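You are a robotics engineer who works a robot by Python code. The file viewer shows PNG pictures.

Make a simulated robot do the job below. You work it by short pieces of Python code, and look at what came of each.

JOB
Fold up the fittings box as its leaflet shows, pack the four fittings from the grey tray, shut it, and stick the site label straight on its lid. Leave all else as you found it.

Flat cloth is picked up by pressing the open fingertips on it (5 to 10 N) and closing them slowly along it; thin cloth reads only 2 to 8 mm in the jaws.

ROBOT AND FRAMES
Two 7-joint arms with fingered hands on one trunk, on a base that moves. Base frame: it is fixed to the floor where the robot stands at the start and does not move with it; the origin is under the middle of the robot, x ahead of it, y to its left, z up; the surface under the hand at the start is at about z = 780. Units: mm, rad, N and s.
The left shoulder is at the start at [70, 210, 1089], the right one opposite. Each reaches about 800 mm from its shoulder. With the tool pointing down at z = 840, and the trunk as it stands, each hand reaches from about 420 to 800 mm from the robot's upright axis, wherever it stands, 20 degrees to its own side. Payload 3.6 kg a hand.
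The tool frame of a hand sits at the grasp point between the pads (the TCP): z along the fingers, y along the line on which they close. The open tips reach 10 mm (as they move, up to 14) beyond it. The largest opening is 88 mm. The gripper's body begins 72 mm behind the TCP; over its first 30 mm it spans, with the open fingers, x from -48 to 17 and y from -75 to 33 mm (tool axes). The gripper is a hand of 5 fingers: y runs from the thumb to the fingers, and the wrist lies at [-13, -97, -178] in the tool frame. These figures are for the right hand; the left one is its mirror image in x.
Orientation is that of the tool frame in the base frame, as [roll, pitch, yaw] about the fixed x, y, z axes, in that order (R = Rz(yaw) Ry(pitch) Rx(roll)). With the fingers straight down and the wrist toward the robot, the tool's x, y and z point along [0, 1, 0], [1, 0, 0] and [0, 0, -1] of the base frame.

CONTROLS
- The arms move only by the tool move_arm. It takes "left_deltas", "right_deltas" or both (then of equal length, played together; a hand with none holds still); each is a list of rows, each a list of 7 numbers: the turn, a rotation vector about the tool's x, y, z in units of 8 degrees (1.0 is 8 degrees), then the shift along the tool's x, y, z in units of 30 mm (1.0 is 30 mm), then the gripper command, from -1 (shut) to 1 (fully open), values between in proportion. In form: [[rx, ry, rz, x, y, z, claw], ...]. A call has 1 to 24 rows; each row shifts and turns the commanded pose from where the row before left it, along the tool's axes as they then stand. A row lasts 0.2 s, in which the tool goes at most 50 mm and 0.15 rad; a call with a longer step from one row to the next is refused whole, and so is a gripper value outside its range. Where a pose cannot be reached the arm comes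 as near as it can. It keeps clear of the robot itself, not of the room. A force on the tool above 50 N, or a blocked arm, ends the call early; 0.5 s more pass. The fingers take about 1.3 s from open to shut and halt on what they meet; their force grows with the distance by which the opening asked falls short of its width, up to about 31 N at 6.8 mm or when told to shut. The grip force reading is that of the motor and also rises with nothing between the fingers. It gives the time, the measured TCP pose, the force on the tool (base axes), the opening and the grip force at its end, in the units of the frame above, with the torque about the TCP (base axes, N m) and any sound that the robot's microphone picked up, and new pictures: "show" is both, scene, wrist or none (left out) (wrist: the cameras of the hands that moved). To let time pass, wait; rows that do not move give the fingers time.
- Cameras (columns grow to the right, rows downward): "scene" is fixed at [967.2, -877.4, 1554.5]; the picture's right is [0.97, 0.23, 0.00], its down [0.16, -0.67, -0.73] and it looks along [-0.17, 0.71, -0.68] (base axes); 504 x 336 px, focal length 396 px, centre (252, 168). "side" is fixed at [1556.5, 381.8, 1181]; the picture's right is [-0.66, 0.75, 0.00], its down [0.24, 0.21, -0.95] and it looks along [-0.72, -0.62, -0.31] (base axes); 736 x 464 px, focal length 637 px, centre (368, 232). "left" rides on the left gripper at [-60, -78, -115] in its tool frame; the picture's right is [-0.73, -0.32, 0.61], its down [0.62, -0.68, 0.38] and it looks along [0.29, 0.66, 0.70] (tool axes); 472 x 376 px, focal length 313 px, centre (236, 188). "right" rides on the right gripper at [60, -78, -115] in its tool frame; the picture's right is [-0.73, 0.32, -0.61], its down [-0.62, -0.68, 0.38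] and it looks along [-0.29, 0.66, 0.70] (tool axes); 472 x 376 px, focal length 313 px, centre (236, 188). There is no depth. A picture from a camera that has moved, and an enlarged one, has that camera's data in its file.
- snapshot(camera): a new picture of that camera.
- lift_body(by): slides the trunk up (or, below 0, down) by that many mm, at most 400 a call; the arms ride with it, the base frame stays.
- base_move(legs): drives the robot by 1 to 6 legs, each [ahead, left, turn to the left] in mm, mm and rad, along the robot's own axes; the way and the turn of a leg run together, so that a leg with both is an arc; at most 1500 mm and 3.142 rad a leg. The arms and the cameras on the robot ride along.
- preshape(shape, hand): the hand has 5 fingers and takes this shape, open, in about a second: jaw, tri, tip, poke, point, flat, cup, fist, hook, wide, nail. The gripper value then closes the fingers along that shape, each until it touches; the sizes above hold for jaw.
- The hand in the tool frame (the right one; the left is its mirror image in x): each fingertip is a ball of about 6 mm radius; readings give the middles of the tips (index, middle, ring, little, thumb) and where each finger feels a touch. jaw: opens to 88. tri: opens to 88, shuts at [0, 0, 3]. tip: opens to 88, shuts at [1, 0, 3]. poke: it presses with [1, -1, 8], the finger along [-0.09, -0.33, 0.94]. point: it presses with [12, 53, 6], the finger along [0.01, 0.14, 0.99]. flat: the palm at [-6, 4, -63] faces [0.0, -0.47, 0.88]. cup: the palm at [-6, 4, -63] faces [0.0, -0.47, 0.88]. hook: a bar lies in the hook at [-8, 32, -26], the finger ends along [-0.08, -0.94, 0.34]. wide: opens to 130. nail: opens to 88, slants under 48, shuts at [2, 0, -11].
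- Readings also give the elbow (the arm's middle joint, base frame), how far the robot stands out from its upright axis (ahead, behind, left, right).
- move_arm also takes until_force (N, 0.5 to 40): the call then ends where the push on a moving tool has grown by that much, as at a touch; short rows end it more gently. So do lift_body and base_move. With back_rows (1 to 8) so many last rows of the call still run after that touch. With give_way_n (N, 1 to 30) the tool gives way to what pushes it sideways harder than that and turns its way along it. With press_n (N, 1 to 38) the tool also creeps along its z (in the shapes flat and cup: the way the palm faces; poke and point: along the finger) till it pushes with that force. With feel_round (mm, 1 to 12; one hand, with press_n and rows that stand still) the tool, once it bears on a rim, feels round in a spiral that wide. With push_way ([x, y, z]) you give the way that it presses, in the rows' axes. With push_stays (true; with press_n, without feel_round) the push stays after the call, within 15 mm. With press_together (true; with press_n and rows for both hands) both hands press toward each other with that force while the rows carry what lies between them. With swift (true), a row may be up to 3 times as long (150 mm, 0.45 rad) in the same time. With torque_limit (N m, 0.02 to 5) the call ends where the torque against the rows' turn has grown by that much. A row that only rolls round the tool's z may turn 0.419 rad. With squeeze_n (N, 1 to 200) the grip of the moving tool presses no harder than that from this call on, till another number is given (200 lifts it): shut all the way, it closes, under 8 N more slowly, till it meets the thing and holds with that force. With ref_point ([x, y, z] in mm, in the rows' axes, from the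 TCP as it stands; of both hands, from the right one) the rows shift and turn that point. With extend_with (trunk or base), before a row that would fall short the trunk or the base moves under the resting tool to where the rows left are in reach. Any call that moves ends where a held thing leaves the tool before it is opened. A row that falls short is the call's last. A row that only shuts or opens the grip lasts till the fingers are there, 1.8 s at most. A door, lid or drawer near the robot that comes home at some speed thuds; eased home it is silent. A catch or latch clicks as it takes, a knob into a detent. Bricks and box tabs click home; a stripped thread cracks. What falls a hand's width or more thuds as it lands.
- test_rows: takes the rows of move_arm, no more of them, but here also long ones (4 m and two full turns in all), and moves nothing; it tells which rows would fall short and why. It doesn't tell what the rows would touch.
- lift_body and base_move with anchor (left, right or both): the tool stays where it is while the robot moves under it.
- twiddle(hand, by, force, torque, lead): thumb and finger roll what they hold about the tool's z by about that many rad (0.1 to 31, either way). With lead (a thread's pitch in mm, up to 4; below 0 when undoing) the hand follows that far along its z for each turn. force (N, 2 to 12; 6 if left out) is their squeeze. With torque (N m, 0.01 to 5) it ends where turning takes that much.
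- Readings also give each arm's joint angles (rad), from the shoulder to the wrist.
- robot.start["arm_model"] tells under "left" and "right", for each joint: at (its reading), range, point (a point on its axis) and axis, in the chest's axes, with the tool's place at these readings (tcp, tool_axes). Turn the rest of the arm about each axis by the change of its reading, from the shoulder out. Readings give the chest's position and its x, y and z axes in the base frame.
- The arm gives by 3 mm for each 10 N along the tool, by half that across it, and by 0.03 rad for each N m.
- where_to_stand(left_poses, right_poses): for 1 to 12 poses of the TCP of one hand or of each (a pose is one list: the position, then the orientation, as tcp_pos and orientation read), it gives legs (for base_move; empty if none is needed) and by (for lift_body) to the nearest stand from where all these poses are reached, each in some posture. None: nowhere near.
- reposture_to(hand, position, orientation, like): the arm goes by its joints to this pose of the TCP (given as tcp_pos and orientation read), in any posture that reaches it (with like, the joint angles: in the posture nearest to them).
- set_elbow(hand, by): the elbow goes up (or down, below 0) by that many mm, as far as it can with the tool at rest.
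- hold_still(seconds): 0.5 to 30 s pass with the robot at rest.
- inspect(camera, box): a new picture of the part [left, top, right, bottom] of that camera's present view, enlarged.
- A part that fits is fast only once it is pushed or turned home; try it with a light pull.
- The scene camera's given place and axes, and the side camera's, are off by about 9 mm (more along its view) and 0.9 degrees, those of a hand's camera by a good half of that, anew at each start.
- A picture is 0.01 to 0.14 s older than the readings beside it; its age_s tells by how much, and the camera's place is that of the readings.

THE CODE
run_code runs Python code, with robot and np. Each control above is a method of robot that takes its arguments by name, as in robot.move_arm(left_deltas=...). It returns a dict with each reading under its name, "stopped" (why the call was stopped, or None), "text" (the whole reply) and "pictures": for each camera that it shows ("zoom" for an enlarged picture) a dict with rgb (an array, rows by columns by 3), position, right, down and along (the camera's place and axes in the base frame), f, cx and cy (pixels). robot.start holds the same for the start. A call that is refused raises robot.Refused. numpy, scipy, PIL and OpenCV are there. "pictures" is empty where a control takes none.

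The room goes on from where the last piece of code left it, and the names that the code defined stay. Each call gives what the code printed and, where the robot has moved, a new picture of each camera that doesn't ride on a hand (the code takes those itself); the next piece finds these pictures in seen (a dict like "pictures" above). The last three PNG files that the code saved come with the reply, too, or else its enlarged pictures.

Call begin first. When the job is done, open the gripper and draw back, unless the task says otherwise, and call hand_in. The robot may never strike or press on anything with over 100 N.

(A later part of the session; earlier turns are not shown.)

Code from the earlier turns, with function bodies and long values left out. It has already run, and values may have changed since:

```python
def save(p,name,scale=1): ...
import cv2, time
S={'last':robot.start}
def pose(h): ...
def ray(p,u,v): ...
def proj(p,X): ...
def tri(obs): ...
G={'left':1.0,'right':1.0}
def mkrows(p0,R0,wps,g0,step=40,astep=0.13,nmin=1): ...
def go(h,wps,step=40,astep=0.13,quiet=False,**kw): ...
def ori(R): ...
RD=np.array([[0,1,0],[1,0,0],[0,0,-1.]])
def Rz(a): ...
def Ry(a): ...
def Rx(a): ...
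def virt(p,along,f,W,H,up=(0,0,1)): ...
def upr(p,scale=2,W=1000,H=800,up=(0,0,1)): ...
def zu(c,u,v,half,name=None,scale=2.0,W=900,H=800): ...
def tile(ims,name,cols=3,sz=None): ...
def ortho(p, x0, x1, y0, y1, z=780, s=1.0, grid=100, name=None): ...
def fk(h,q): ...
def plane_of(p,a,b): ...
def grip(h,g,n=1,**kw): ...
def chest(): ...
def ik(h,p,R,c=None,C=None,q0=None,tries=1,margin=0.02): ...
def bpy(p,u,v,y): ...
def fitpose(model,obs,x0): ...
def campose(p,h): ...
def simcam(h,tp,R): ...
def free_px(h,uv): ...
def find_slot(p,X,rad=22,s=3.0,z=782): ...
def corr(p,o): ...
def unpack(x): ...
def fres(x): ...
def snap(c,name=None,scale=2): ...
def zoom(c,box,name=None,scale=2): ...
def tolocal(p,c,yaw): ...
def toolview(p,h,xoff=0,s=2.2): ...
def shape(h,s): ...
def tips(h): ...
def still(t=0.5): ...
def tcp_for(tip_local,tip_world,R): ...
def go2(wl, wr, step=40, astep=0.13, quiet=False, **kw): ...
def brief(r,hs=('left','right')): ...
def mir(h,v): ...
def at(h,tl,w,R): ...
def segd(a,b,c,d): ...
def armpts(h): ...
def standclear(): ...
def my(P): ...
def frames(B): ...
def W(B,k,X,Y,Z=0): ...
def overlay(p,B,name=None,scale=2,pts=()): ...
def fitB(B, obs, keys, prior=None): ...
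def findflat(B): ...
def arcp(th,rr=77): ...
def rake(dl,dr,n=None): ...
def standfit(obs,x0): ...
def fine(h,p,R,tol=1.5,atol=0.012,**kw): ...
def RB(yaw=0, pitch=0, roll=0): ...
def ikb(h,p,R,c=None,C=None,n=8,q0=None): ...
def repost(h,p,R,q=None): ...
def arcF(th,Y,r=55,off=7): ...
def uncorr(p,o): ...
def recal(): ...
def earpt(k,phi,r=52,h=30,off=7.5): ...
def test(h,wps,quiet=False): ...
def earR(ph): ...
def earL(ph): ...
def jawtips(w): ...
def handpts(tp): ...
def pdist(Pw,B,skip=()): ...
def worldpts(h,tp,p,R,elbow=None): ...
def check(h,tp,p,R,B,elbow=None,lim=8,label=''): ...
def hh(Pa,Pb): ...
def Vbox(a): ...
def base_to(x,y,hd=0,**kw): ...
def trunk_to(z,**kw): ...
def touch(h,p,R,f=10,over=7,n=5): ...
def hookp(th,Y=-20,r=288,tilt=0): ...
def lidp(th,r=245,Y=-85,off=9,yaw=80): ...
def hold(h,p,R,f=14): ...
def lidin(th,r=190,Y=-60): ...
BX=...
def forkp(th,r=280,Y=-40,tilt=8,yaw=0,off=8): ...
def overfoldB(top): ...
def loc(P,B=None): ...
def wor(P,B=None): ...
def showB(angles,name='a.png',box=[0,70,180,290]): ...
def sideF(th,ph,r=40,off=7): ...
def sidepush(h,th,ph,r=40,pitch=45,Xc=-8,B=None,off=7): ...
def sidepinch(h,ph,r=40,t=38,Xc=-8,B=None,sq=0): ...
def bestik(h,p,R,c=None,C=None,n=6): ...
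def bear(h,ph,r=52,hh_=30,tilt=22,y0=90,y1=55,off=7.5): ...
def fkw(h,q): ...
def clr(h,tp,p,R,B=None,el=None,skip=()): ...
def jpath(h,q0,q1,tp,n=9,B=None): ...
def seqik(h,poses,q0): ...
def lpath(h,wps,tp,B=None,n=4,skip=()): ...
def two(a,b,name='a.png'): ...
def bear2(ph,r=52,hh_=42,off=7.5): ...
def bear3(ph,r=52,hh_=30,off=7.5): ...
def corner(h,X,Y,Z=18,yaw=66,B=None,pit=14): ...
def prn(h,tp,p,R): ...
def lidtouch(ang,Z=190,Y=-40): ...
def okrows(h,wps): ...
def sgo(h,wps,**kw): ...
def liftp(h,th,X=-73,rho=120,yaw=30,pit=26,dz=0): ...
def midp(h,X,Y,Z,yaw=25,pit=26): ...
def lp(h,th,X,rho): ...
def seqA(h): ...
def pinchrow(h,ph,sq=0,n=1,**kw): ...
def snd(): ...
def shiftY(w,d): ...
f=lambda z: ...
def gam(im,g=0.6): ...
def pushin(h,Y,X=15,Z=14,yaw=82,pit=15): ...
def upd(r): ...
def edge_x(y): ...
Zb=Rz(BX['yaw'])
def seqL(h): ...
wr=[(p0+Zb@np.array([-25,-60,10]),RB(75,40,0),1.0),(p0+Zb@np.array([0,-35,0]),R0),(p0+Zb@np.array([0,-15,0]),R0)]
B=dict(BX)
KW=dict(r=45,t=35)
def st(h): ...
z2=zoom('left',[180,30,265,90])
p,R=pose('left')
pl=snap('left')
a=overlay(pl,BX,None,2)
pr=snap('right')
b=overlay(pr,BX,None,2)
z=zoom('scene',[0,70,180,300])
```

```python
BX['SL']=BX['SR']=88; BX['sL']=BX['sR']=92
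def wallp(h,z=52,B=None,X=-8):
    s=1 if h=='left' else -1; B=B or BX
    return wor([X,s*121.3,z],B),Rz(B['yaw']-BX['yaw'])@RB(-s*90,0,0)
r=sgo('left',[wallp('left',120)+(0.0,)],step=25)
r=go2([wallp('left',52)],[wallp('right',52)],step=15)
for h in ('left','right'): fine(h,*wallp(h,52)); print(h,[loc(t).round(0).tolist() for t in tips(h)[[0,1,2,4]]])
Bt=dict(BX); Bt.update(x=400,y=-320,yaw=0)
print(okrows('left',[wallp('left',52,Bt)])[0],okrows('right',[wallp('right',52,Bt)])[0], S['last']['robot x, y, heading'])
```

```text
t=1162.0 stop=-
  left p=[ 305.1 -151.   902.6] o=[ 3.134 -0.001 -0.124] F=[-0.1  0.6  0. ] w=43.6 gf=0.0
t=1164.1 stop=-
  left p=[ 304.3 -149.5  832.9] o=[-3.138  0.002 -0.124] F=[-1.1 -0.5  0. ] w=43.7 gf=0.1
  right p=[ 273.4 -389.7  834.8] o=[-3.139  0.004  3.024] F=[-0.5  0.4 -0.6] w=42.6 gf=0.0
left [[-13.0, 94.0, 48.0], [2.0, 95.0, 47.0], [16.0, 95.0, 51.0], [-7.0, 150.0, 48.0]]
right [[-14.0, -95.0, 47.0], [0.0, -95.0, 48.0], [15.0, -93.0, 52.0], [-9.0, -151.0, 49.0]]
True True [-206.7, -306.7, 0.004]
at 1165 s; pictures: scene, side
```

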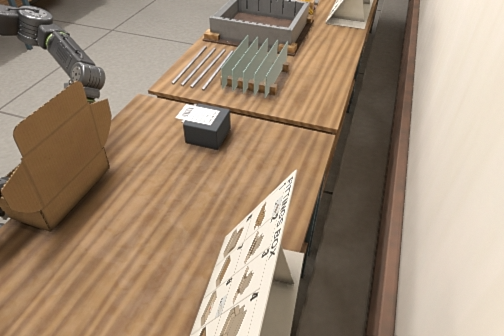

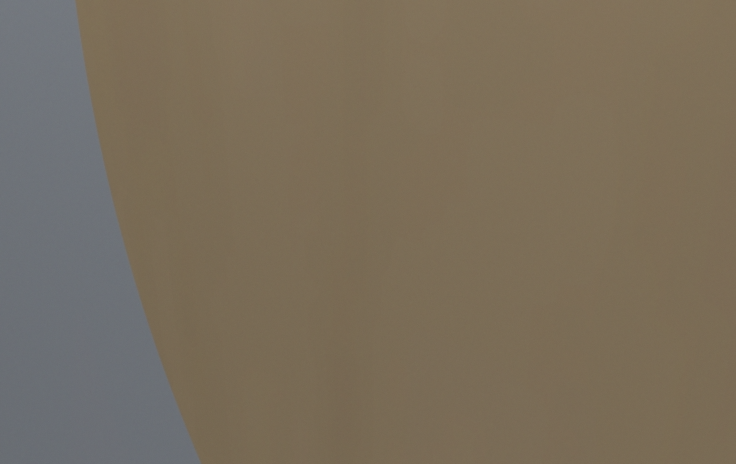

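```python
def both(gl,gr,n=1,**kw):
    G['left']=gl; G['right']=gr
    r=upd(robot.move_arm(left_deltas=[[0,0,0,0,0,0,gl]]*n,right_deltas=[[0,0,0,0,0,0,gr]]*n,**kw)); return r
both(-1,-1,4,squeeze_n=8); still(0.7); st('left'); st('right')
wl=[];wr=[]
for t in (0.25,0.5,0.75,1):
    B=dict(BX)
    for k in ('x','y','yaw'): B[k]=BX[k]+(Bt[k]-BX[k])*t
    wl.append(wallp('left',52.5,B)); wr.append(wallp('right',52.5,B))
r=go2(wl,wr,step=7); still(0.5)
both(0,0,4); still(0.5)
BX.update(Bt); Zb=Rz(BX['yaw'])
r=go2([wallp('left',130)],[wallp('right',130)],step=20)
pl=snap('left'); a=overlay(pl,BX,None,2); pr=snap('right'); b=overlay(pr,BX,None,2); two(a,b,'b.png')
z=zoom('scene',[0,70,180,300]); overlay(z,BX,'a.png',2)
```

```text
[-0.64, -4.33, -0.09] 7.4 [[-12.0, 112.0, 46.0], [1.0, 112.0, 47.0], [15.0, 112.0, 50.0], [-8.0, 130.0, 49.0]]
   [0.26, 4.62, 0.14] 7.7 [[-12.0, -111.0, 48.0], [3.0, -110.0, 47.0], [16.0, -110.0, 51.0], [-6.0, -128.0, 48.0]]
t=1173.2 stop=-
  left p=[ 392.1 -198.7  834.6] o=[-3.14  -0.001 -0.001] F=[-0.1 -4.3  2.2] w=5.2 gf=8.4 touch=[[-5.0, 5.5, 3.7], [10.3, 4.8, 2.8], [23.3, 5.7, -0.2], [34.4, 4.9, -9.4], [0.0, -4.3, 2.2]]
  right p=[ 389.7 -440.3  833.7] o=[ 3.136  0.003 -3.141] F=[0.5 5.  0.2] w=3.8 gf=7.9 touch=[[5.9, 5.7, 3.8], [-8.8, 6.6, 3.5], [-22.3, 5.9, -0.4], [-36.2, 6.3, -10.0], [-0.2, -3.9, 2.2]]
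t=1178.7 stop=-
  left p=[ 391.8 -199.   911.3] o=[-3.139  0.001  0.006] F=[ 0.8 -0.4  1. ] w=42.5 gf=0.0
  right p=[ 391.6 -445.5  910.8] o=[-3.139  0.002  3.136] F=[ 1.  -0.3 -0.4] w=43.3 gf=0.1
at 1179 s; pictures: scene, side, b.png, a.png
```

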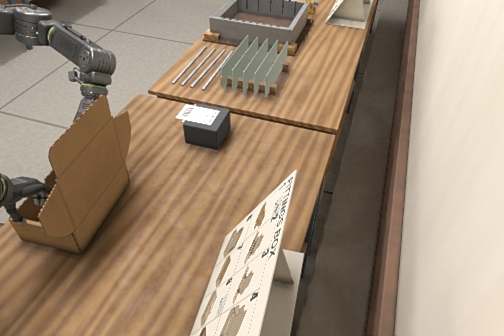

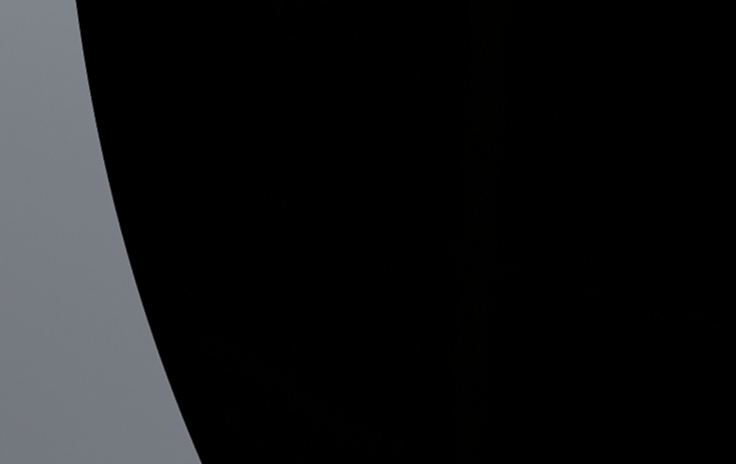

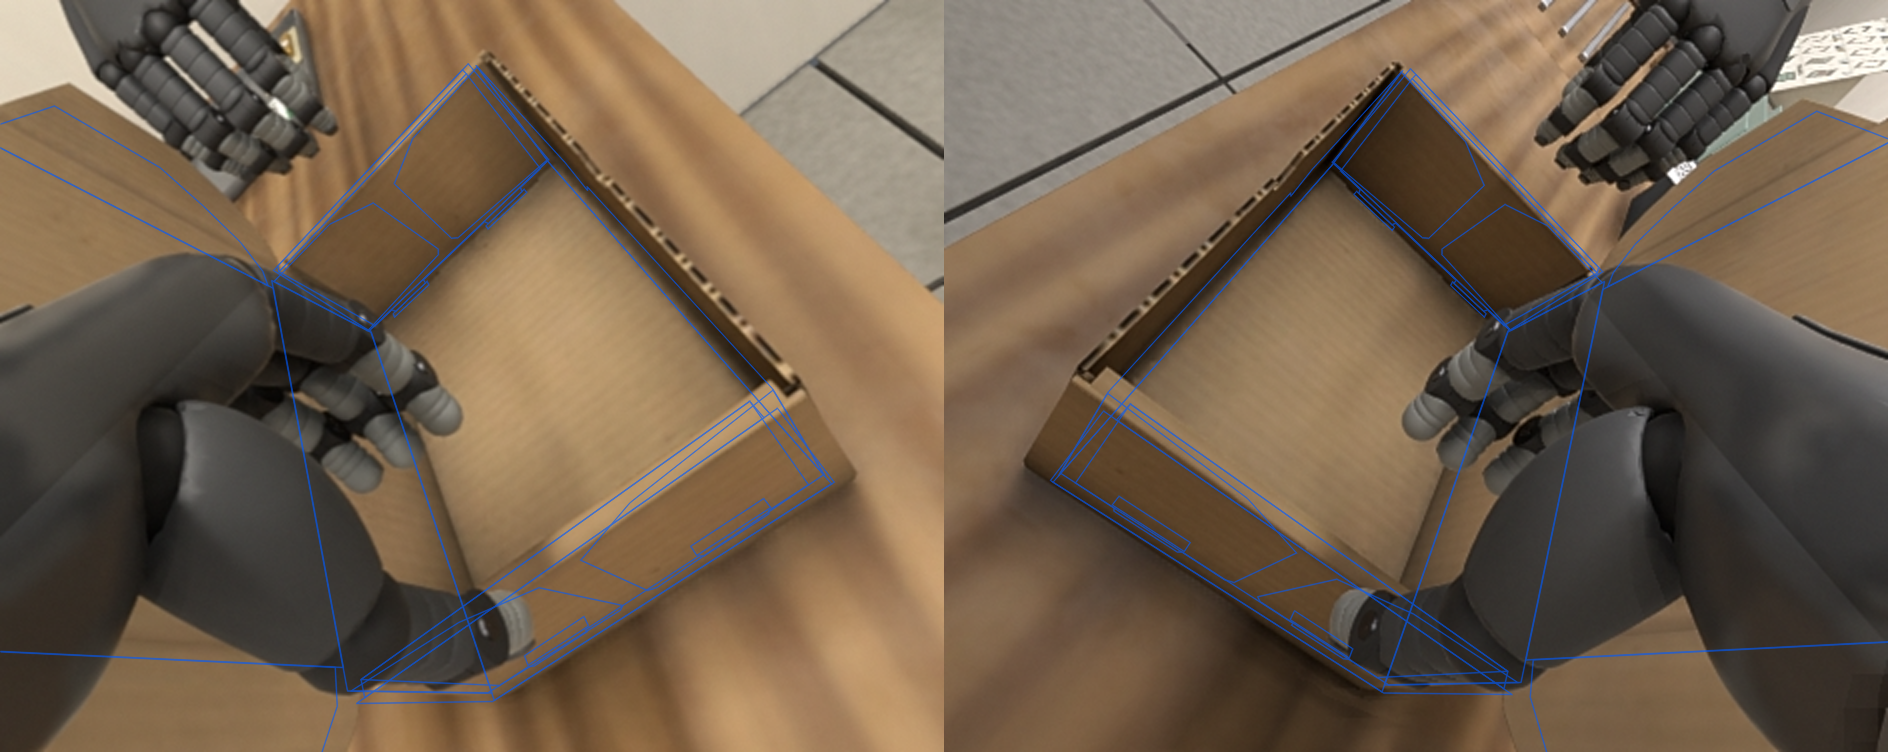

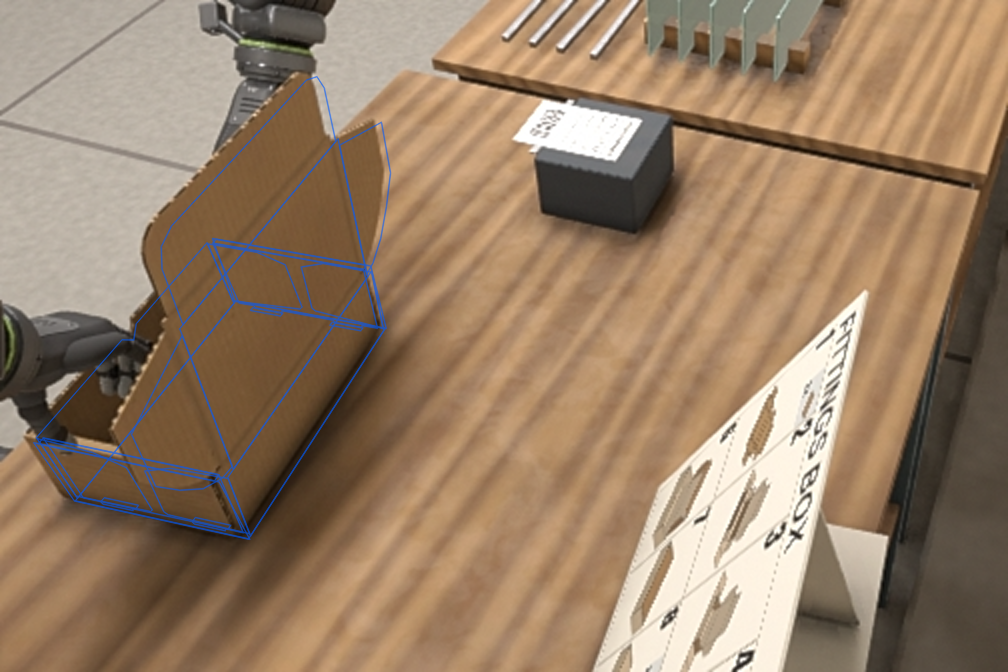

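```python
obs=[(pl,'base',(-80,125),(857/2,474/2)),(pr,'base',(-80,-125),(40,463/2)),(z,'base',(80,-124),(238/2,537/2)),(z,'base',(80,124),(381/2,326/2)),(z,'base',(-80,-125),(31,248))]
o=fitB(BX,obs,['x','y','yaw']); BX.update(o); Zb=Rz(BX['yaw'])
wl=[(np.array([330,-150,960.]),RB(-70,10,0)),(np.array([230,-60,980.]),RB(-40,20,0))]
wr=[(np.array([340,-520,960.]),RB(70,10,0)),(np.array([300,-620,990.]),RB(30,10,0))]
print(okrows('left',wl)[0],okrows('right',wr)[0]); lpath('left',wl,jawtips(44)); lpath('right',wr,jawtips(44))
print(S['last']['left_joint angles'],S['last']['right_joint angles'])
```

```text
{'x': 391.6, 'y': -319.0, 'yaw': -0.8} res mm [ 1.   1.9  0.1  0.2 -0.6  0.4 -1.3  0.3  0.9  1.7]
True True
[('sL', 57, 1, 134), ('SL', 108, 0, 170)]
[('dR', 52, 13, 133), ('dR', 102, 3, 174)]
[1.244, 0.494, -1.25, 1.093, 1.81, -1.255, -1.11] [1.384, 0.588, -1.532, 1.11, -1.082, 1.15, 1.937]
at 1179 s; pictures: scene, side
```

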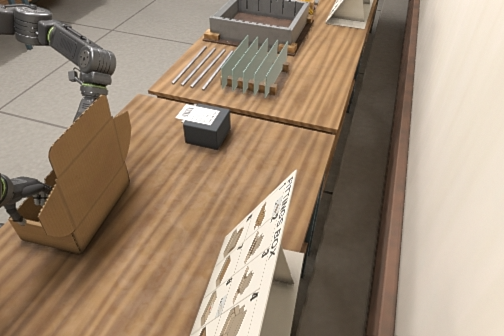

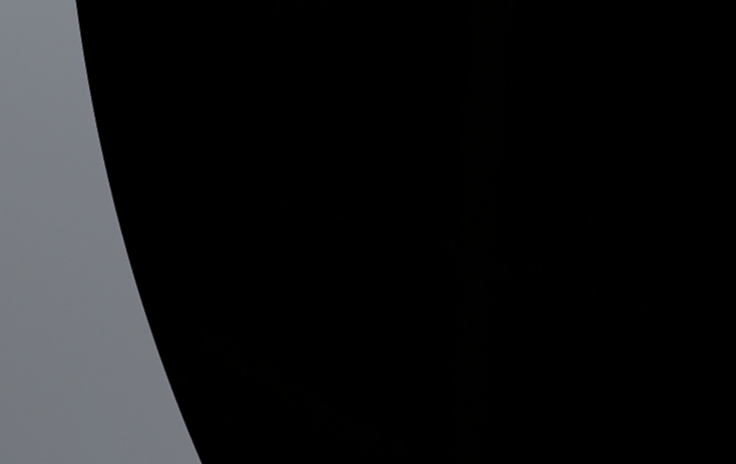

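```python
wl=[(np.array([330,-150,960.]),RB(-70,10,0)),(np.array([230,-60,980.]),RB(-40,20,0)),(np.array([150,40,930.]),RB(-20,20,0))]
wr=[(np.array([340,-520,960.]),RB(70,10,0)),(np.array([300,-600,960.]),RB(30,10,0)),(np.array([250,-600,950.]),RD)]
print(okrows('left',wl),okrows('right',wr))
```

```text
(True, 'every row is in reach\nleft fingertips at the last pose, as now bent (base frame): [[173.0, 26.0, 937.0], [178.0, 40.0, 937.0], [182.0, 52.0, 939.0], [185.0, 65.0, 950.0], [125.0, 49.0, 917.0]]') (False, 'right hand would fall short: row 3 (row 3: joint 6, 7 at its end (1 is at the shoulder); short by 46.0 mm and 0.489 rad; another posture of the arm reaches the last pose; with extend_with the robot looks for a place from which the rows are in reach)\nright fingertips at the last pose, as now bent (base frame): [[277.0, -594.0, 946.0], [277.0, -608.0, 946.0], [277.0, -623.0, 950.0], [279.0, -635.0, 960.0], [221.0, -599.0, 947.0]]')
at 1179 s; pictures: scene, side
```

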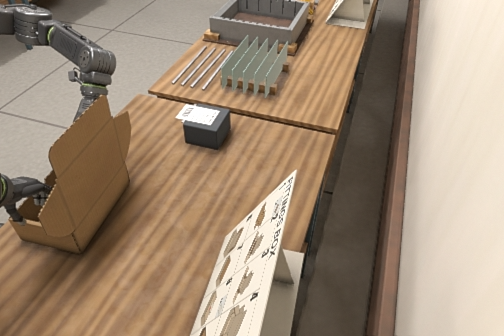

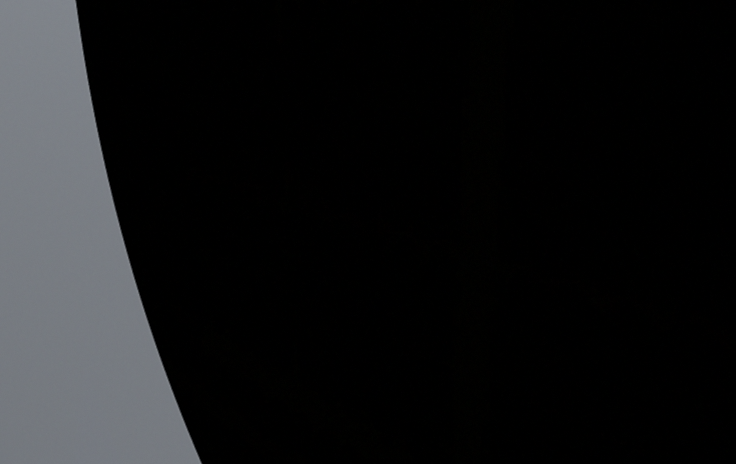

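```python
wr=[(np.array([340,-520,960.]),RB(70,10,0)),(np.array([290,-620,950.]),RB(50,15,0))]
r=sgo('left',wl); r=sgo('right',wr)
q=np.array(S['last']['right_joint angles']); print(q,S['last']['left_joint angles'])
pT=np.array([300,-620,900.]); RT=RB(15,5,0)
e,qT,_=ik('right',pT,RT,q0=np.array([1.2,0.9,-1.4,2.0,1.2,-0.9,0.8])); print(e,qT)
jpath('right',q,qT,jawtips(44))
```

```text
t=1182.4 stop=-
  left p=[147.8  37.8 928.2] o=[ 2.796 -0.005  1.208] F=[0.3 0.5 0.2] w=42.6 gf=0.0
t=1184.4 stop=-
  right p=[ 287.3 -622.9  945.8] o=[2.877 0.005 2.427] F=[-0.4  0.1 -0.7] w=43.3 gf=0.0
[ 1.222  1.454 -1.468  1.831 -0.998  0.597  2.255] [1.283, 1.986, -1.864, 2.4, 0.552, -0.157, 0.717]
0.00037369326481461455 [ 1.124  1.352 -1.441  1.991  0.918 -0.692  0.663]
  0.00 [ 286. -624.  948.] [ -70. -819. 1162.] ('SR', 175, 0, 152)
  0.12 [ 308. -599.  974.] [ -67. -818. 1160.] ('dR', 160, 3, 173)
  0.25 [ 329. -589.  994.] [ -63. -817. 1158.] ('dR', 144, 1, 190)
  0.38 [ 348. -591. 1006.] [ -60. -816. 1155.] ('dR', 134, 1, 200)
  0.50 [ 362. -601. 1004.] [ -57. -815. 1153.] ('dR', 129, 0, 198)
  0.62 [ 366. -613.  988.] [ -54. -814. 1151.] ('dR', 130, 0, 184)
  0.75 [ 358. -622.  962.] [ -51. -813. 1148.] ('dR', 139, 10, 161)
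  0.88 [ 336. -625.  931.] [ -48. -812. 1146.] ('dR', 148, 10, 134)
  1.00 [ 300. -620.  900.] [ -45. -811. 1143.] ('sR', 162, 0, 109)
at 1184 s; pictures: scene, side
```

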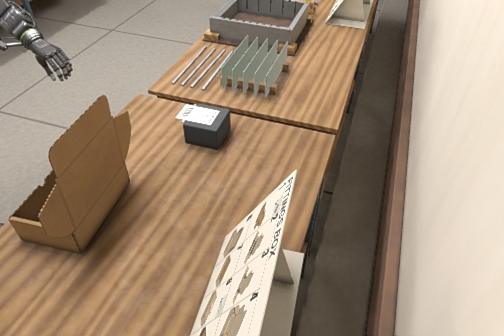

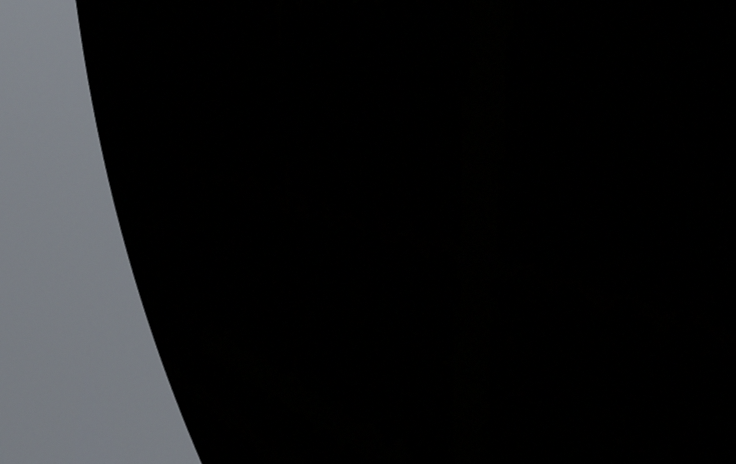

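```python
repost('right',pT,RT,qT)
trunk_to(1260)
base_to(-110,-460,-0.2)
print(pose('right')[0],pose('left')[0],S['last']['right_elbow'],S['last']['stands out'])
w=[(np.array([380,-850,915.]),RD,1.0)]
print(okrows('right',w)); 
```

```text
t=1186.7 stop=-
  right p=[ 300.1 -620.2  899.9] o=[3.052 0.002 1.821] F=[ 0.2  0.3 -0.2] w=43.6 gf=0.1
   q [1.117, 1.363, -1.433, 2.005, 0.911, -0.689, 0.667] elbow [-47.9, -813.0, 1142.4]
trunk None [-201.7, -307.7, 1258.6]
base None [-110.7, -457.4, 0.003]
[ 394.3 -772.3  982.2] [ 243.5 -115.  1008.7] [46.1, -964.8, 1220.4] [557.0, 267.0, 569.0, 570.0]
(True, 'every row is in reach\nright fingertips at the last pose, as now bent (base frame): [[409.0, -845.0, 909.0], [409.0, -859.0, 909.0], [409.0, -874.0, 913.0], [411.0, -886.0, 923.0], [353.0, -850.0, 911.0]]')
at 1191 s; pictures: scene, side
```

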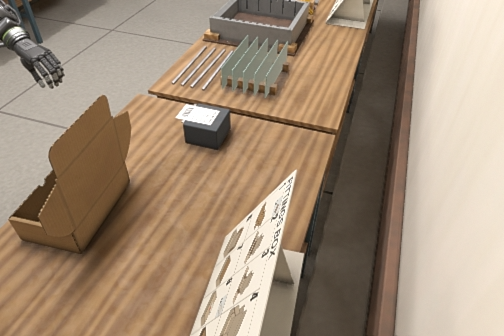

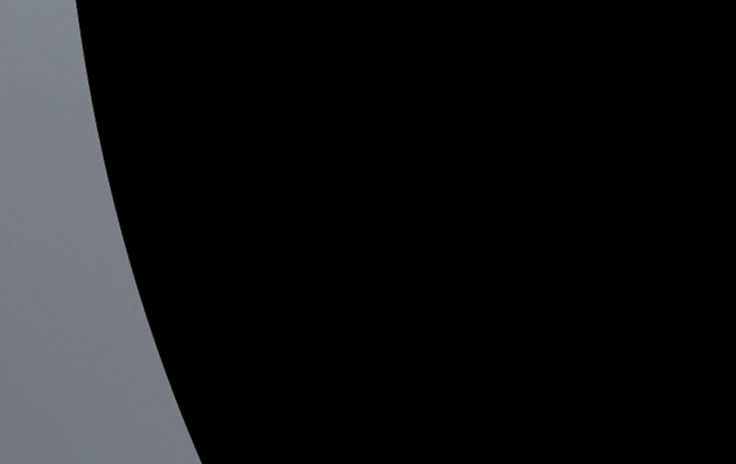

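```python
base_to(-110,-460,-12)
print(pose('right')[0],pose('left')[0],S['last']['right_elbow'],S['last']['robot x, y, heading'])
r=sgo('right',[(np.array([360,-900,915.]),Rz(-12)@RD,1.0)]); print(S['last']['right_elbow'])
t1=snap('right'); save(t1,'a.png',3)
r=sgo('right',[(np.array([480,-960,900.]),Rz(-20)@RD,1.0)]); print(S['last']['right_elbow'])
t2=snap('right'); save(t2,'b.png',3)
```

```text
base None [-108.5, -461.7, -0.211]
[ 318.  -870.9  980.1] [ 310.  -197.6 1008.3] [-62.3, -985.8, 1222.0] [-108.5, -461.7, -0.211]
t=1193.1 stop=-
  right p=[ 359.3 -900.8  916.4] o=[-3.138 -0.004  1.362] F=[0.4 0.7 0.4] w=81.5 gf=0.2
[-8.7, -966.3, 1185.0]
t=1195.9 stop=-
  right p=[ 479.  -962.9  899.4] o=[-3.14   0.003  1.226] F=[ 0.2  0.6 -0.1] w=81.5 gf=0.1
[100.4, -905.7, 1161.3]
at 1197 s; pictures: scene, side, a.png, b.png
```

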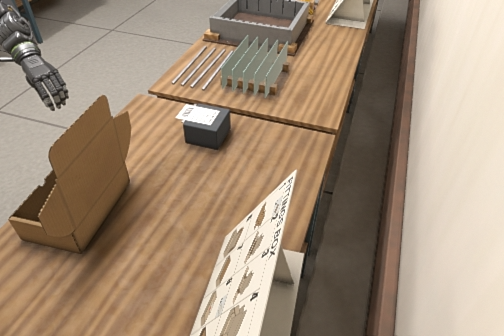

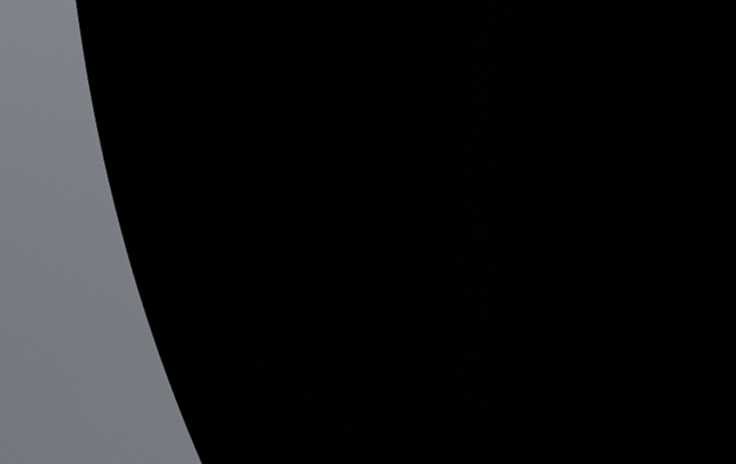

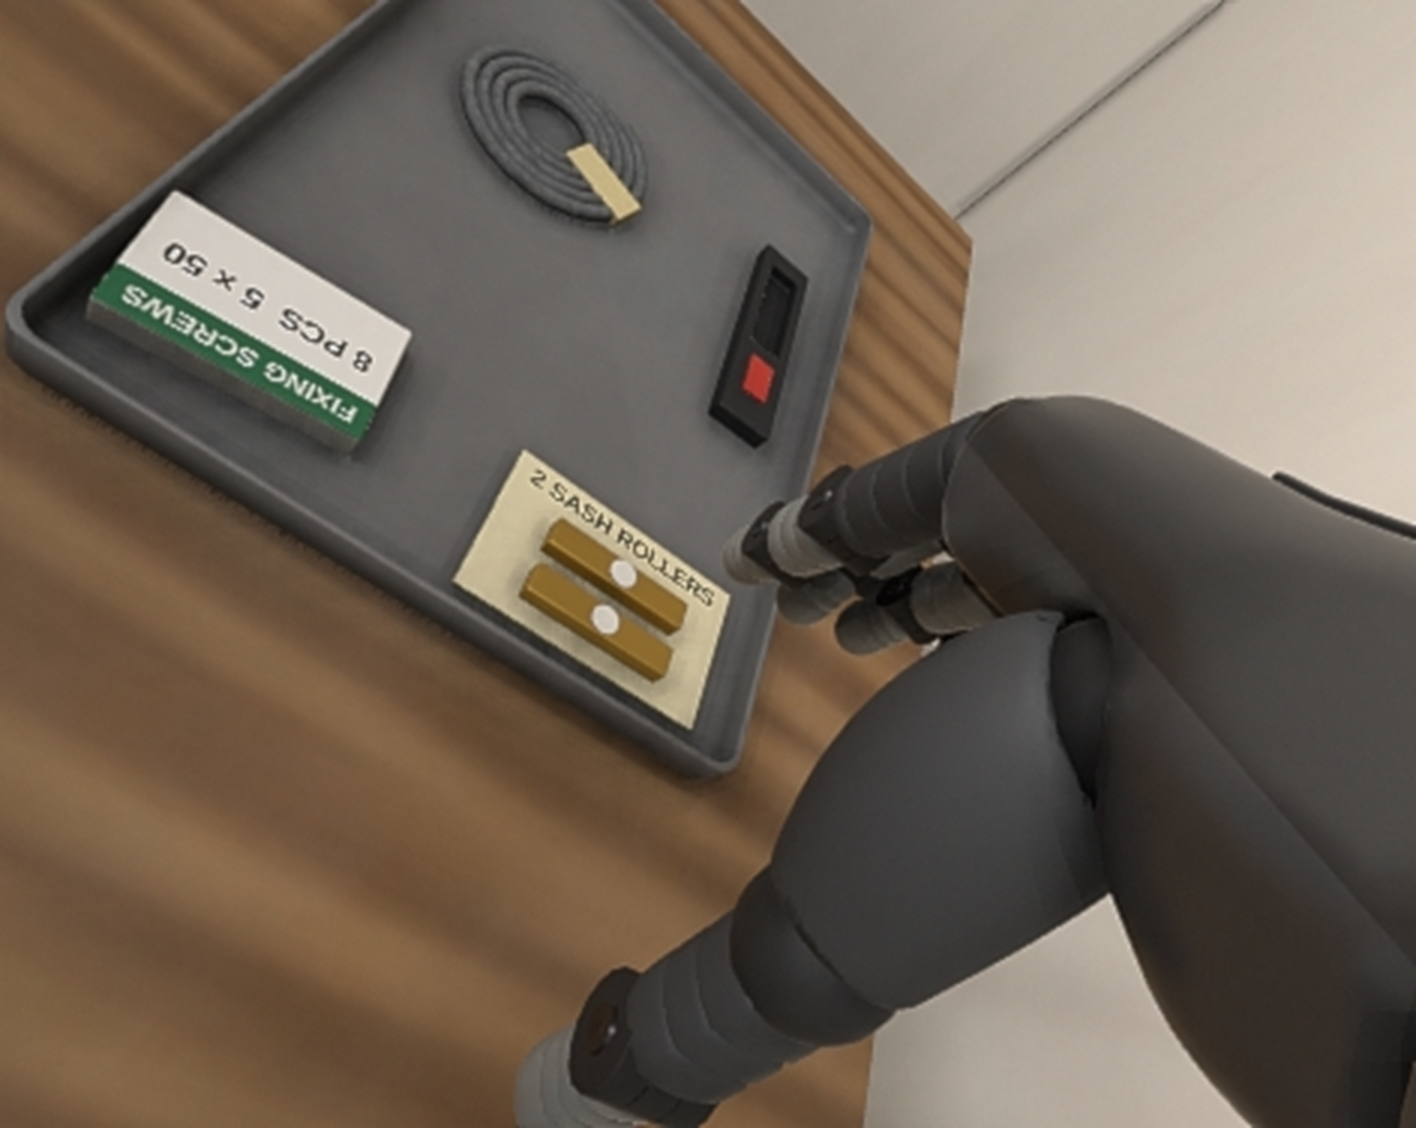

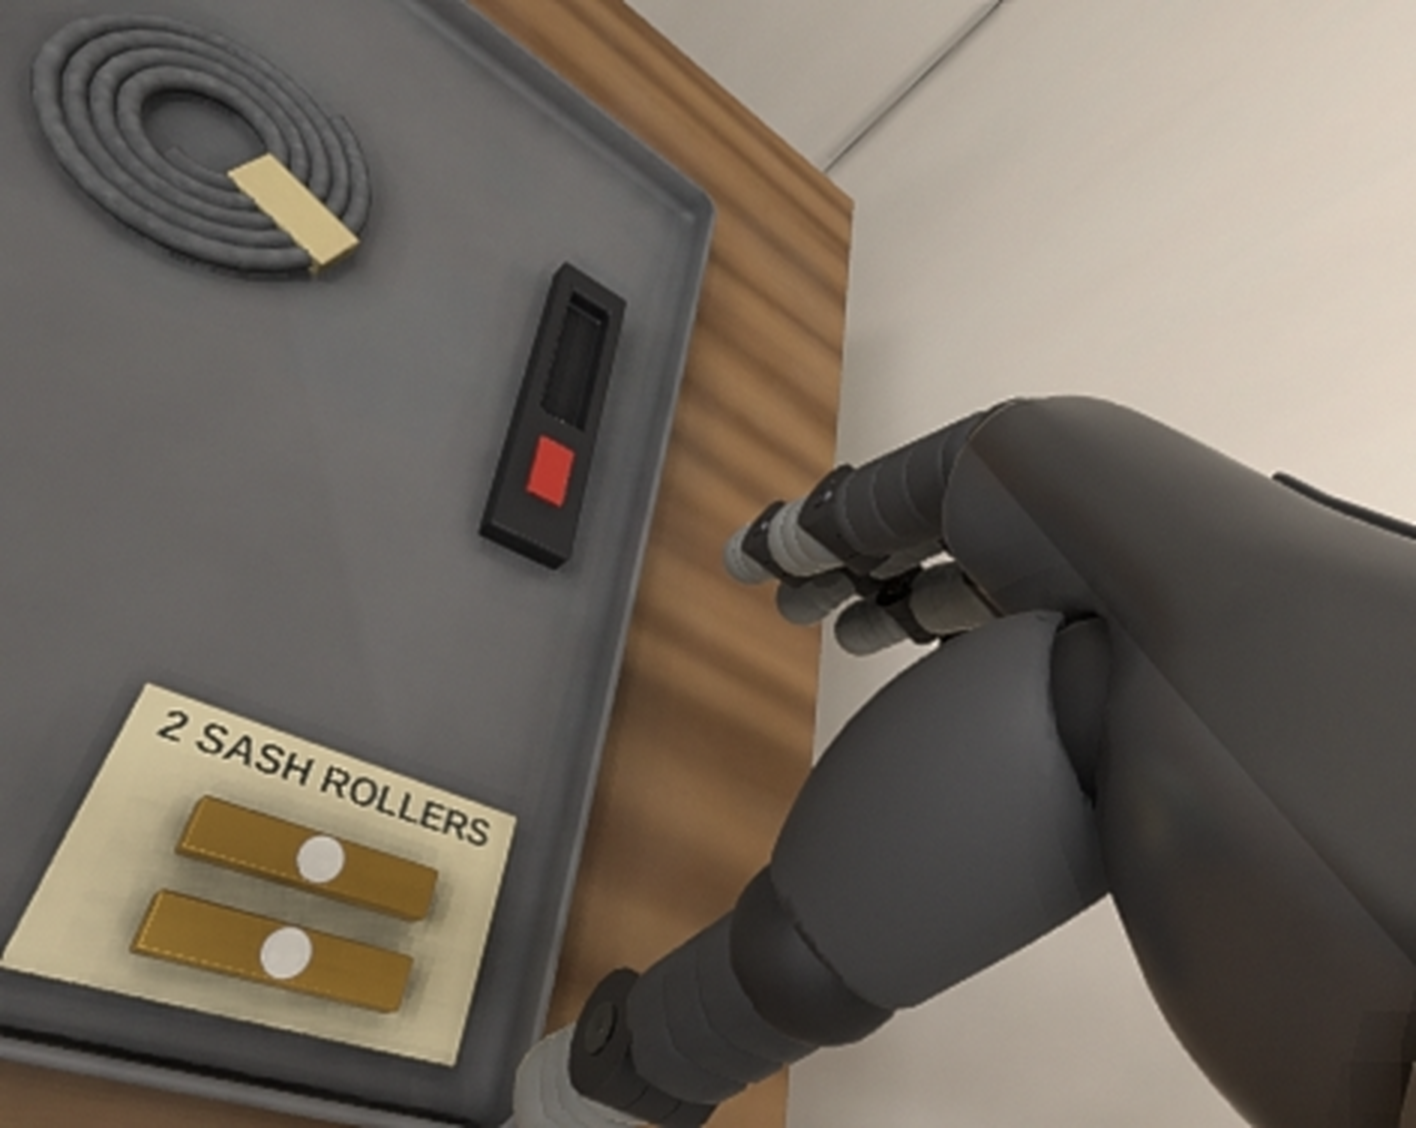

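```python
def T2(a,b): 
    o=tri([(t1,a[0]/3,a[1]/3),(t2,b[0]/3,b[1]/3)]); return o
M={'cardA':((524,450),(147,683)),'cardB':((731,596),(516,817)),'cardC':((692,729),(454,1066)),'cardD':((453,580),(0,962)),
'w1':((624,573),(321,859)),'w2':((605,619),(286,952)),'r1a':((558,518),(203,796)),'r1b':((686,602),(438,871)),'r2a':((538,563),(160,891)),'r2b':((672,651),(413,957)),
'lFL':((769,246),(567,263)),'lFR':((806,277),(627,301)),'lNR':((767,437),(567,557)),'lNL':((712,401),(484,520)),'btn':((758,379),(551,470)),
'tp1':((567,152),(228,174)),'tp2':((589,145),(269,154)),'tp3':((640,207),(358,241)),'tp4':((617,219),(320,264)),'rimFR':((868,220),(712,203))}
for k,(a,b) in M.items():
    o=T2(a,b); print(k,[np.round(x,1) for x in o] if isinstance(o,tuple) else np.round(o,1))
r=sgo('right',[(np.array([420,-800,900.]),Rz(-5)@RD,1.0)]); print(S['last']['right_elbow'])
t3=snap('right'); save(t3,'a.png',3)
```

```text
cardA [array([ 509.8, -893.2,  782.8]), array([1.3, 1.3])]
cardB [array([ 501.6, -989.5,  781.7]), array([1.4, 1.4])]
cardC [array([ 440.8, -983.2,  783.1]), array([1., 1.])]
cardD [array([ 450.4, -887.6,  782.1]), array([1.1, 1.1])]
w1 [array([ 478.4, -938.6,  791.4]), array([1.2, 1.2])]
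w2 [array([ 458.4, -936.6,  791. ]), array([1.1, 1.1])]
r1a [array([ 487. , -911.1,  788.4]), array([1.1, 1.1])]
r1b [array([ 481.6, -966.4,  790.2]), array([0.6, 0.6])]
r2a [array([ 466.4, -909.2,  789.3]), array([1.1, 1.1])]
r2b [array([ 461.9, -965.9,  788. ]), array([1., 1.])]
lFL [array([ 705.6, -971. ,  785.7]), array([1.5, 1.5])]
lFR [array([ 707.4, -998.4,  783.9]), array([0.6, 0.6])]
lNR [array([ 582.7, -988.9,  788. ]), array([1.1, 1.1])]
lNL [array([ 586. , -961.1,  784. ]), array([0.8, 0.8])]
btn [array([ 611.3, -978.5,  788. ]), array([1.3, 1.3])]
tp1 [array([ 657.1, -863. ,  789.4]), array([1.2, 1.2])]
tp2 [array([ 674.2, -870.1,  787.8]), array([1.6, 1.6])]
tp3 [array([ 660.2, -901.1,  788. ]), array([1.2, 1.2])]
tp4 [array([ 646.2, -894. ,  785.7]), array([1.4, 1.4])]
rimFR [array([  795.6, -1034.2,   785. ]), array([0.9, 0.9])]
t=1200.3 stop=-
  right p=[ 420.6 -798.7  897.1] o=[3.136 0.008 1.479] F=[-0.5  0.4  0.6] w=81.5 gf=0.1
[68.8, -928.9, 1153.0]
at 1201 s; pictures: scene, side, a.png
```

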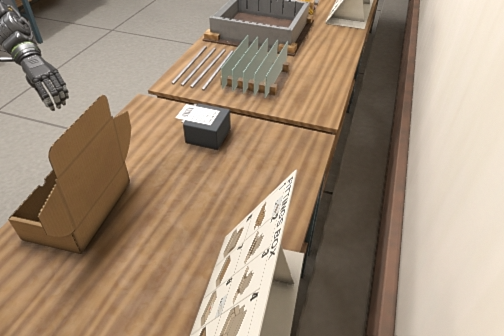

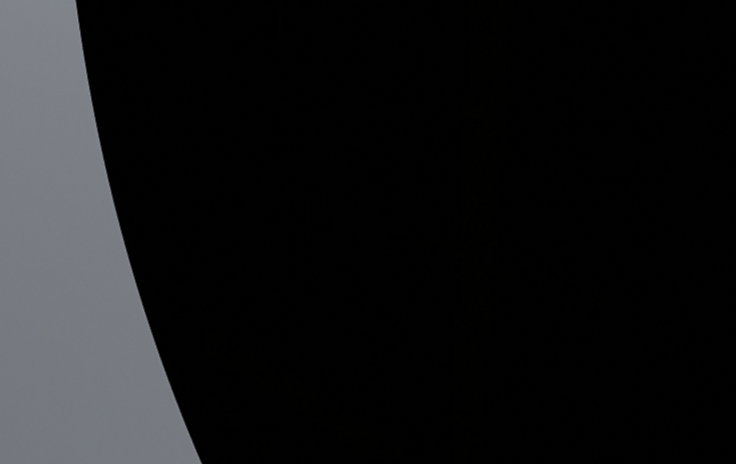

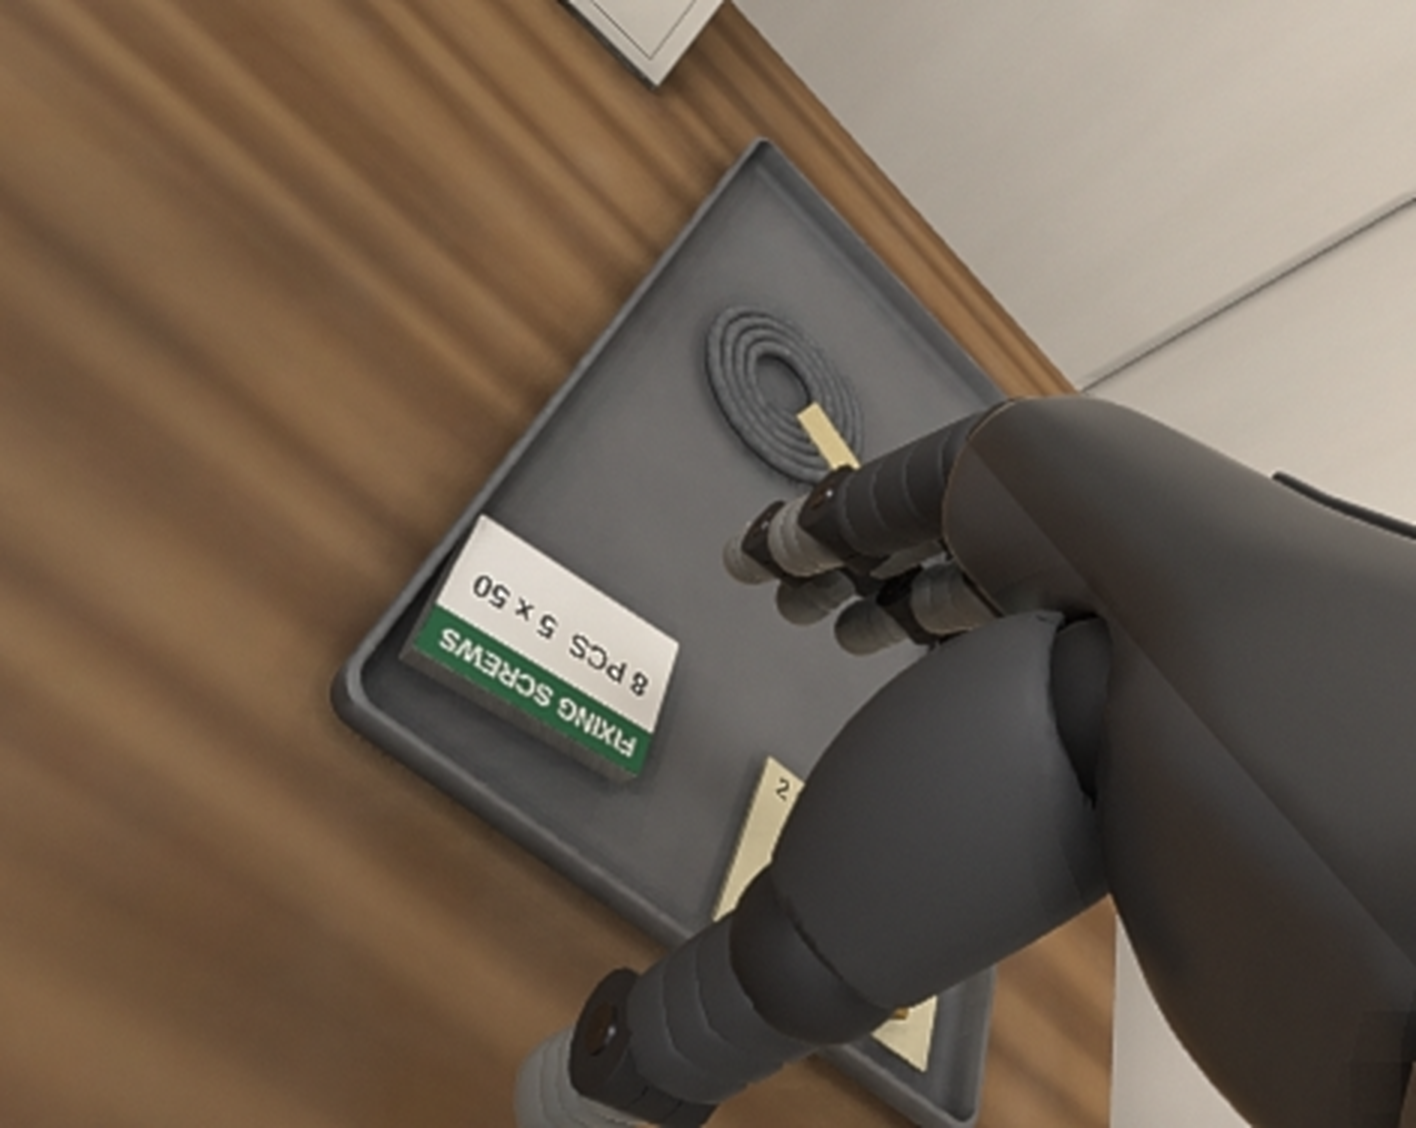

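```python
M={'s1':((177,191),(483,515)),'s2':((411,332),(679,642)),'s3':((358,441),(636,778)),'s4':((90,300),(411,648)),'tp1':((567,152),(797,413)),'tp2':((589,145),(815,403)),'cardA':((524,450),(770,757)),'cardC':((692,729),(925,1071)),'rimNL':((15,310),(350,685))}
for k,(a,b) in M.items():
    o=tri([(t1,a[0]/3,a[1]/3),(t3,b[0]/3,b[1]/3)]); print(k,[np.round(x,1) for x in o])
for k,a,b,c in (('tp1',(567,152),(228,174),(797,413)),('tp2',(589,145),(269,154),(815,403)),('cardA',(524,450),(147,683),(770,757))):
    print(k,[np.round(x,1) for x in tri([(t1,a[0]/3,a[1]/3),(t2,b[0]/3,b[1]/3),(t3,c[0]/3,c[1]/3)])])
a=ortho(t1,410,760,-1040,-740,z=790,s=2.5,grid=50); b=ortho(t2,410,760,-1040,-740,z=790,s=2.5,grid=50)
two(gam(np.array(a),0.75),gam(np.array(b),0.75),'a.png')
```

```text
s1 [array([ 518.9, -769. ,  789.9]), array([0., 0.])]
s2 [array([ 520.9, -843.5,  790.8]), array([0.4, 0.4])]
s3 [array([ 471.6, -844.7,  791.2]), array([0.1, 0.1])]
s4 [array([ 470.6, -770.2,  788.7]), array([0., 0.])]
tp1 [array([ 663.9, -864.8,  784.5]), array([0.5, 0.5])]
tp2 [array([ 677.4, -871.9,  785.1]), array([0.4, 0.4])]
cardA [array([ 508.5, -894.2,  784. ]), array([0.2, 0.2])]
cardC [array([ 439.9, -983.5,  784.5]), array([0.1, 0.1])]
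rimNL [array([ 451.1, -761.1,  795.5]), array([1.1, 1.1])]
tp1 [array([ 658.8, -862.9,  788.3]), array([1.5, 1.1, 0.5])]
tp2 [array([ 673.6, -870.1,  788.3]), array([1.6, 1.6, 0.1])]
cardA [array([ 508.4, -893.1,  784.9]), array([1.1, 1.7, 0.6])]
at 1201 s; pictures: a.png
```

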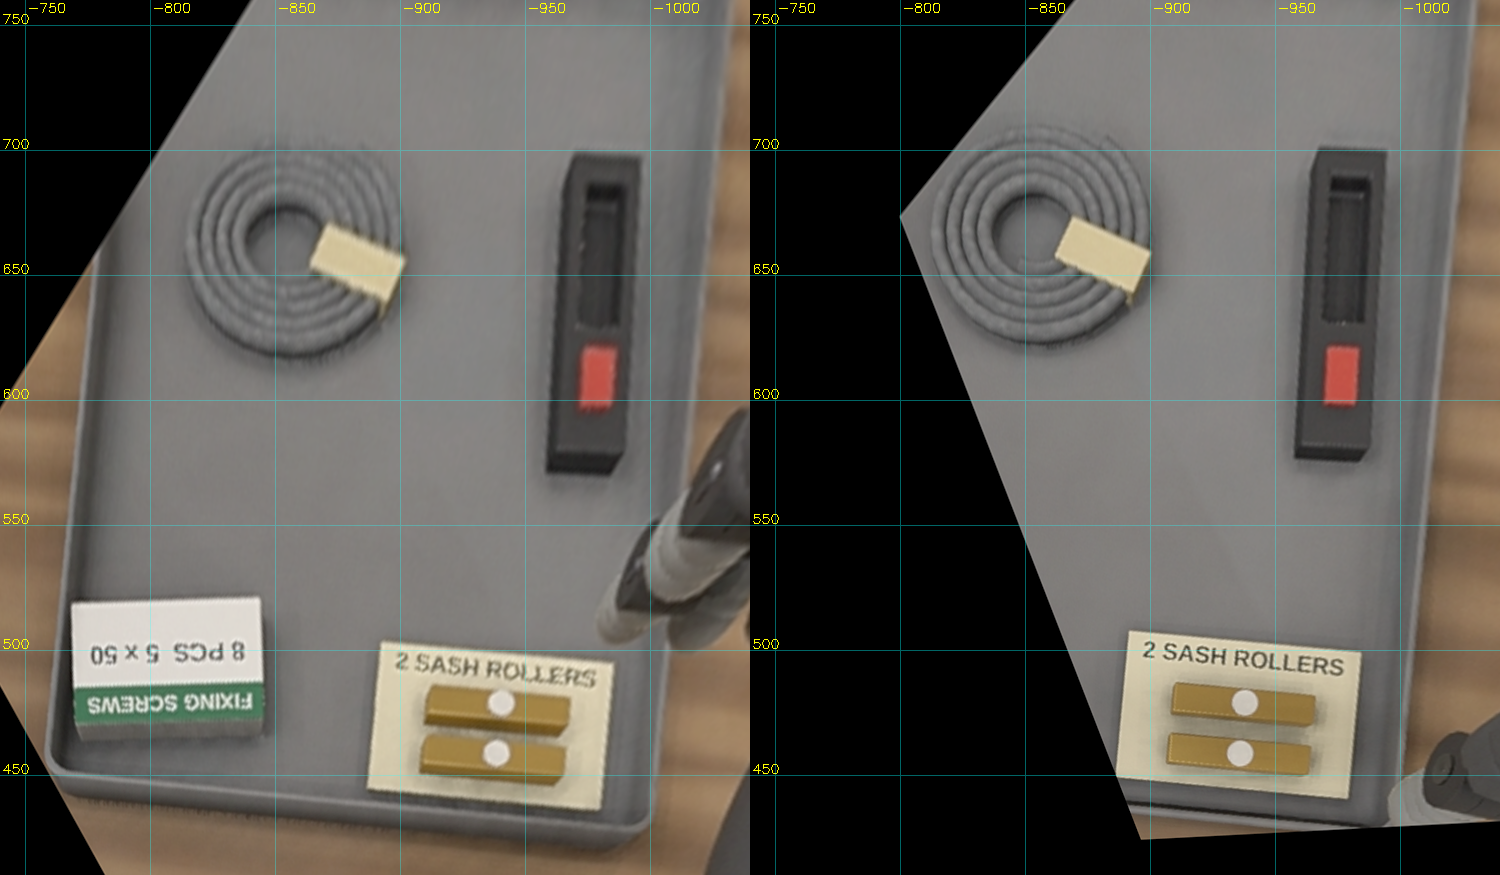

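```python
GR={'screws':(np.array([495.5,-803,792.]),Rz(1.5)@RD),'card':(np.array([468,-937.5,793.]),Rz(-95.3)@RD),'latch':(np.array([641,-978,792.]),Rz(-93.3)@RD),'coil':(np.array([635,-850,779.]),Rz(-10)@RD)}
for (x,y,hd,cz) in [(-110,-460,-12,1230),(0,-480,-20,1220),(60,-520,-25,1220),(100,-540,-35,1220),(50,-560,-15,1220)]:
    c=np.array([x,y,cz],float); C=Rz(hd); out={}
    for k,(p,R) in GR.items():
        L=[l for l in ikb('right',p,R,c=c,C=C,n=6) if l[0]<1]
        out[k]=(L[0][1],L[0][3].round(0).tolist(),L[0][2][4:].round(1).tolist()) if L else None
    print((x,y,hd)); [print('    ',k,v) for k,v in out.items()]
PLC={'card':(wor([23,28,11]),RB(0,0,0)),'latch':(wor([10,76,10]),RB(90,0,0)),'coil':(wor([-2,-52,-3]),RB(0,0,0)),'screws':(wor([22,-50,17]),RB(0,0,0))}
for (x,y,hd,cz) in [(-150,-250,0,1220),(-110,-460,10,1220),(-110,-460,-12,1220),(-130,-350,0,1220)]:
    c=np.array([x,y,cz],float); C=Rz(hd); out={}
    for k,(p,R) in PLC.items():
        L=[l for l in ikb('right',p,R,c=c,C=C,n=6) if l[0]<1]; L2=[l for l in ikb('right',p+np.array([0,0,120]),R,c=c,C=C,n=6) if l[0]<1]
        out[k]=(L[0][1],L[0][2][4:].round(1).tolist(),L2[0][1] if L2 else None) if L else None
    print((x,y,hd),out)
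```

```text
(-110, -460, -12)
     screws (0.78, [124.0, -833.0, 1068.0], [0.9, -0.6, 0.2])
     card None
     latch None
     coil None
(0, -480, -20)
     screws (0.64, [134.0, -914.0, 1050.0], [0.7, -0.8, 0.6])
     card (0.15, [229.0, -879.0, 1141.0], [1.1, -1.3, 2.2])
     latch None
     coil None
(60, -520, -25)
     screws (0.55, [154.0, -960.0, 1044.0], [0.5, -0.9, 0.8])
     card (0.16, [273.0, -926.0, 1174.0], [-2.0, 1.3, -0.6])
     latch None
     coil (0.54, [263.0, -861.0, 1057.0], [0.7, -0.7, 0.5])
(100, -540, -35)
     screws (0.51, [154.0, -965.0, 1034.0], [0.5, -0.9, 0.8])
     card (0.11, [274.0, -938.0, 1170.0], [1.2, -1.3, 2.5])
     latch None
     coil (0.4, [263.0, -874.0, 1054.0], [0.7, -0.7, 0.6])
(50, -560, -15)
     screws (0.52, [202.0, -1010.0, 1072.0], [0.4, -0.9, 1.1])
     card (0.1, [305.0, -964.0, 1183.0], [1.2, -1.3, 2.7])
     latch None
     coil (0.63, [271.0, -925.0, 1049.0], [0.6, -0.8, 0.8])
(-150, -250, 0) {'card': (0.35, [0.4, -1.1, 1.4], 0.36), 'latch': (0.56, [-1.2, 0.9, 1.9], 0.48), 'coil': (0.38, [0.4, -1.0, 1.3], 0.36), 'screws': (0.4, [0.4, -1.0, 1.3], 0.33)}
(-110, -460, 10) {'card': (0.29, [-2.4, 1.1, -1.3], 0.21), 'latch': (0.31, [1.5, -0.8, -0.8], 0.48), 'coil': (0.18, [0.5, -1.2, 1.9], 0.21), 'screws': (0.21, [0.6, -1.2, 1.8], 0.28)}
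(-110, -460, -12) {'card': None, 'latch': None, 'coil': (0.16, [0.3, -1.2, 1.4], 0.18), 'screws': (0.12, [0.4, -1.1, 1.3], 0.18)}
(-130, -350, 0) {'card': (0.28, [0.5, -1.1, 1.5], 0.27), 'latch': (0.35, [1.7, -0.9, -1.1], 0.52), 'coil': (0.27, [0.4, -1.1, 1.6], 0.26), 'screws': (0.3, [0.5, -1.1, 1.5], 0.34)}
at 1201 s; pictures: none, as the robot has not moved
```

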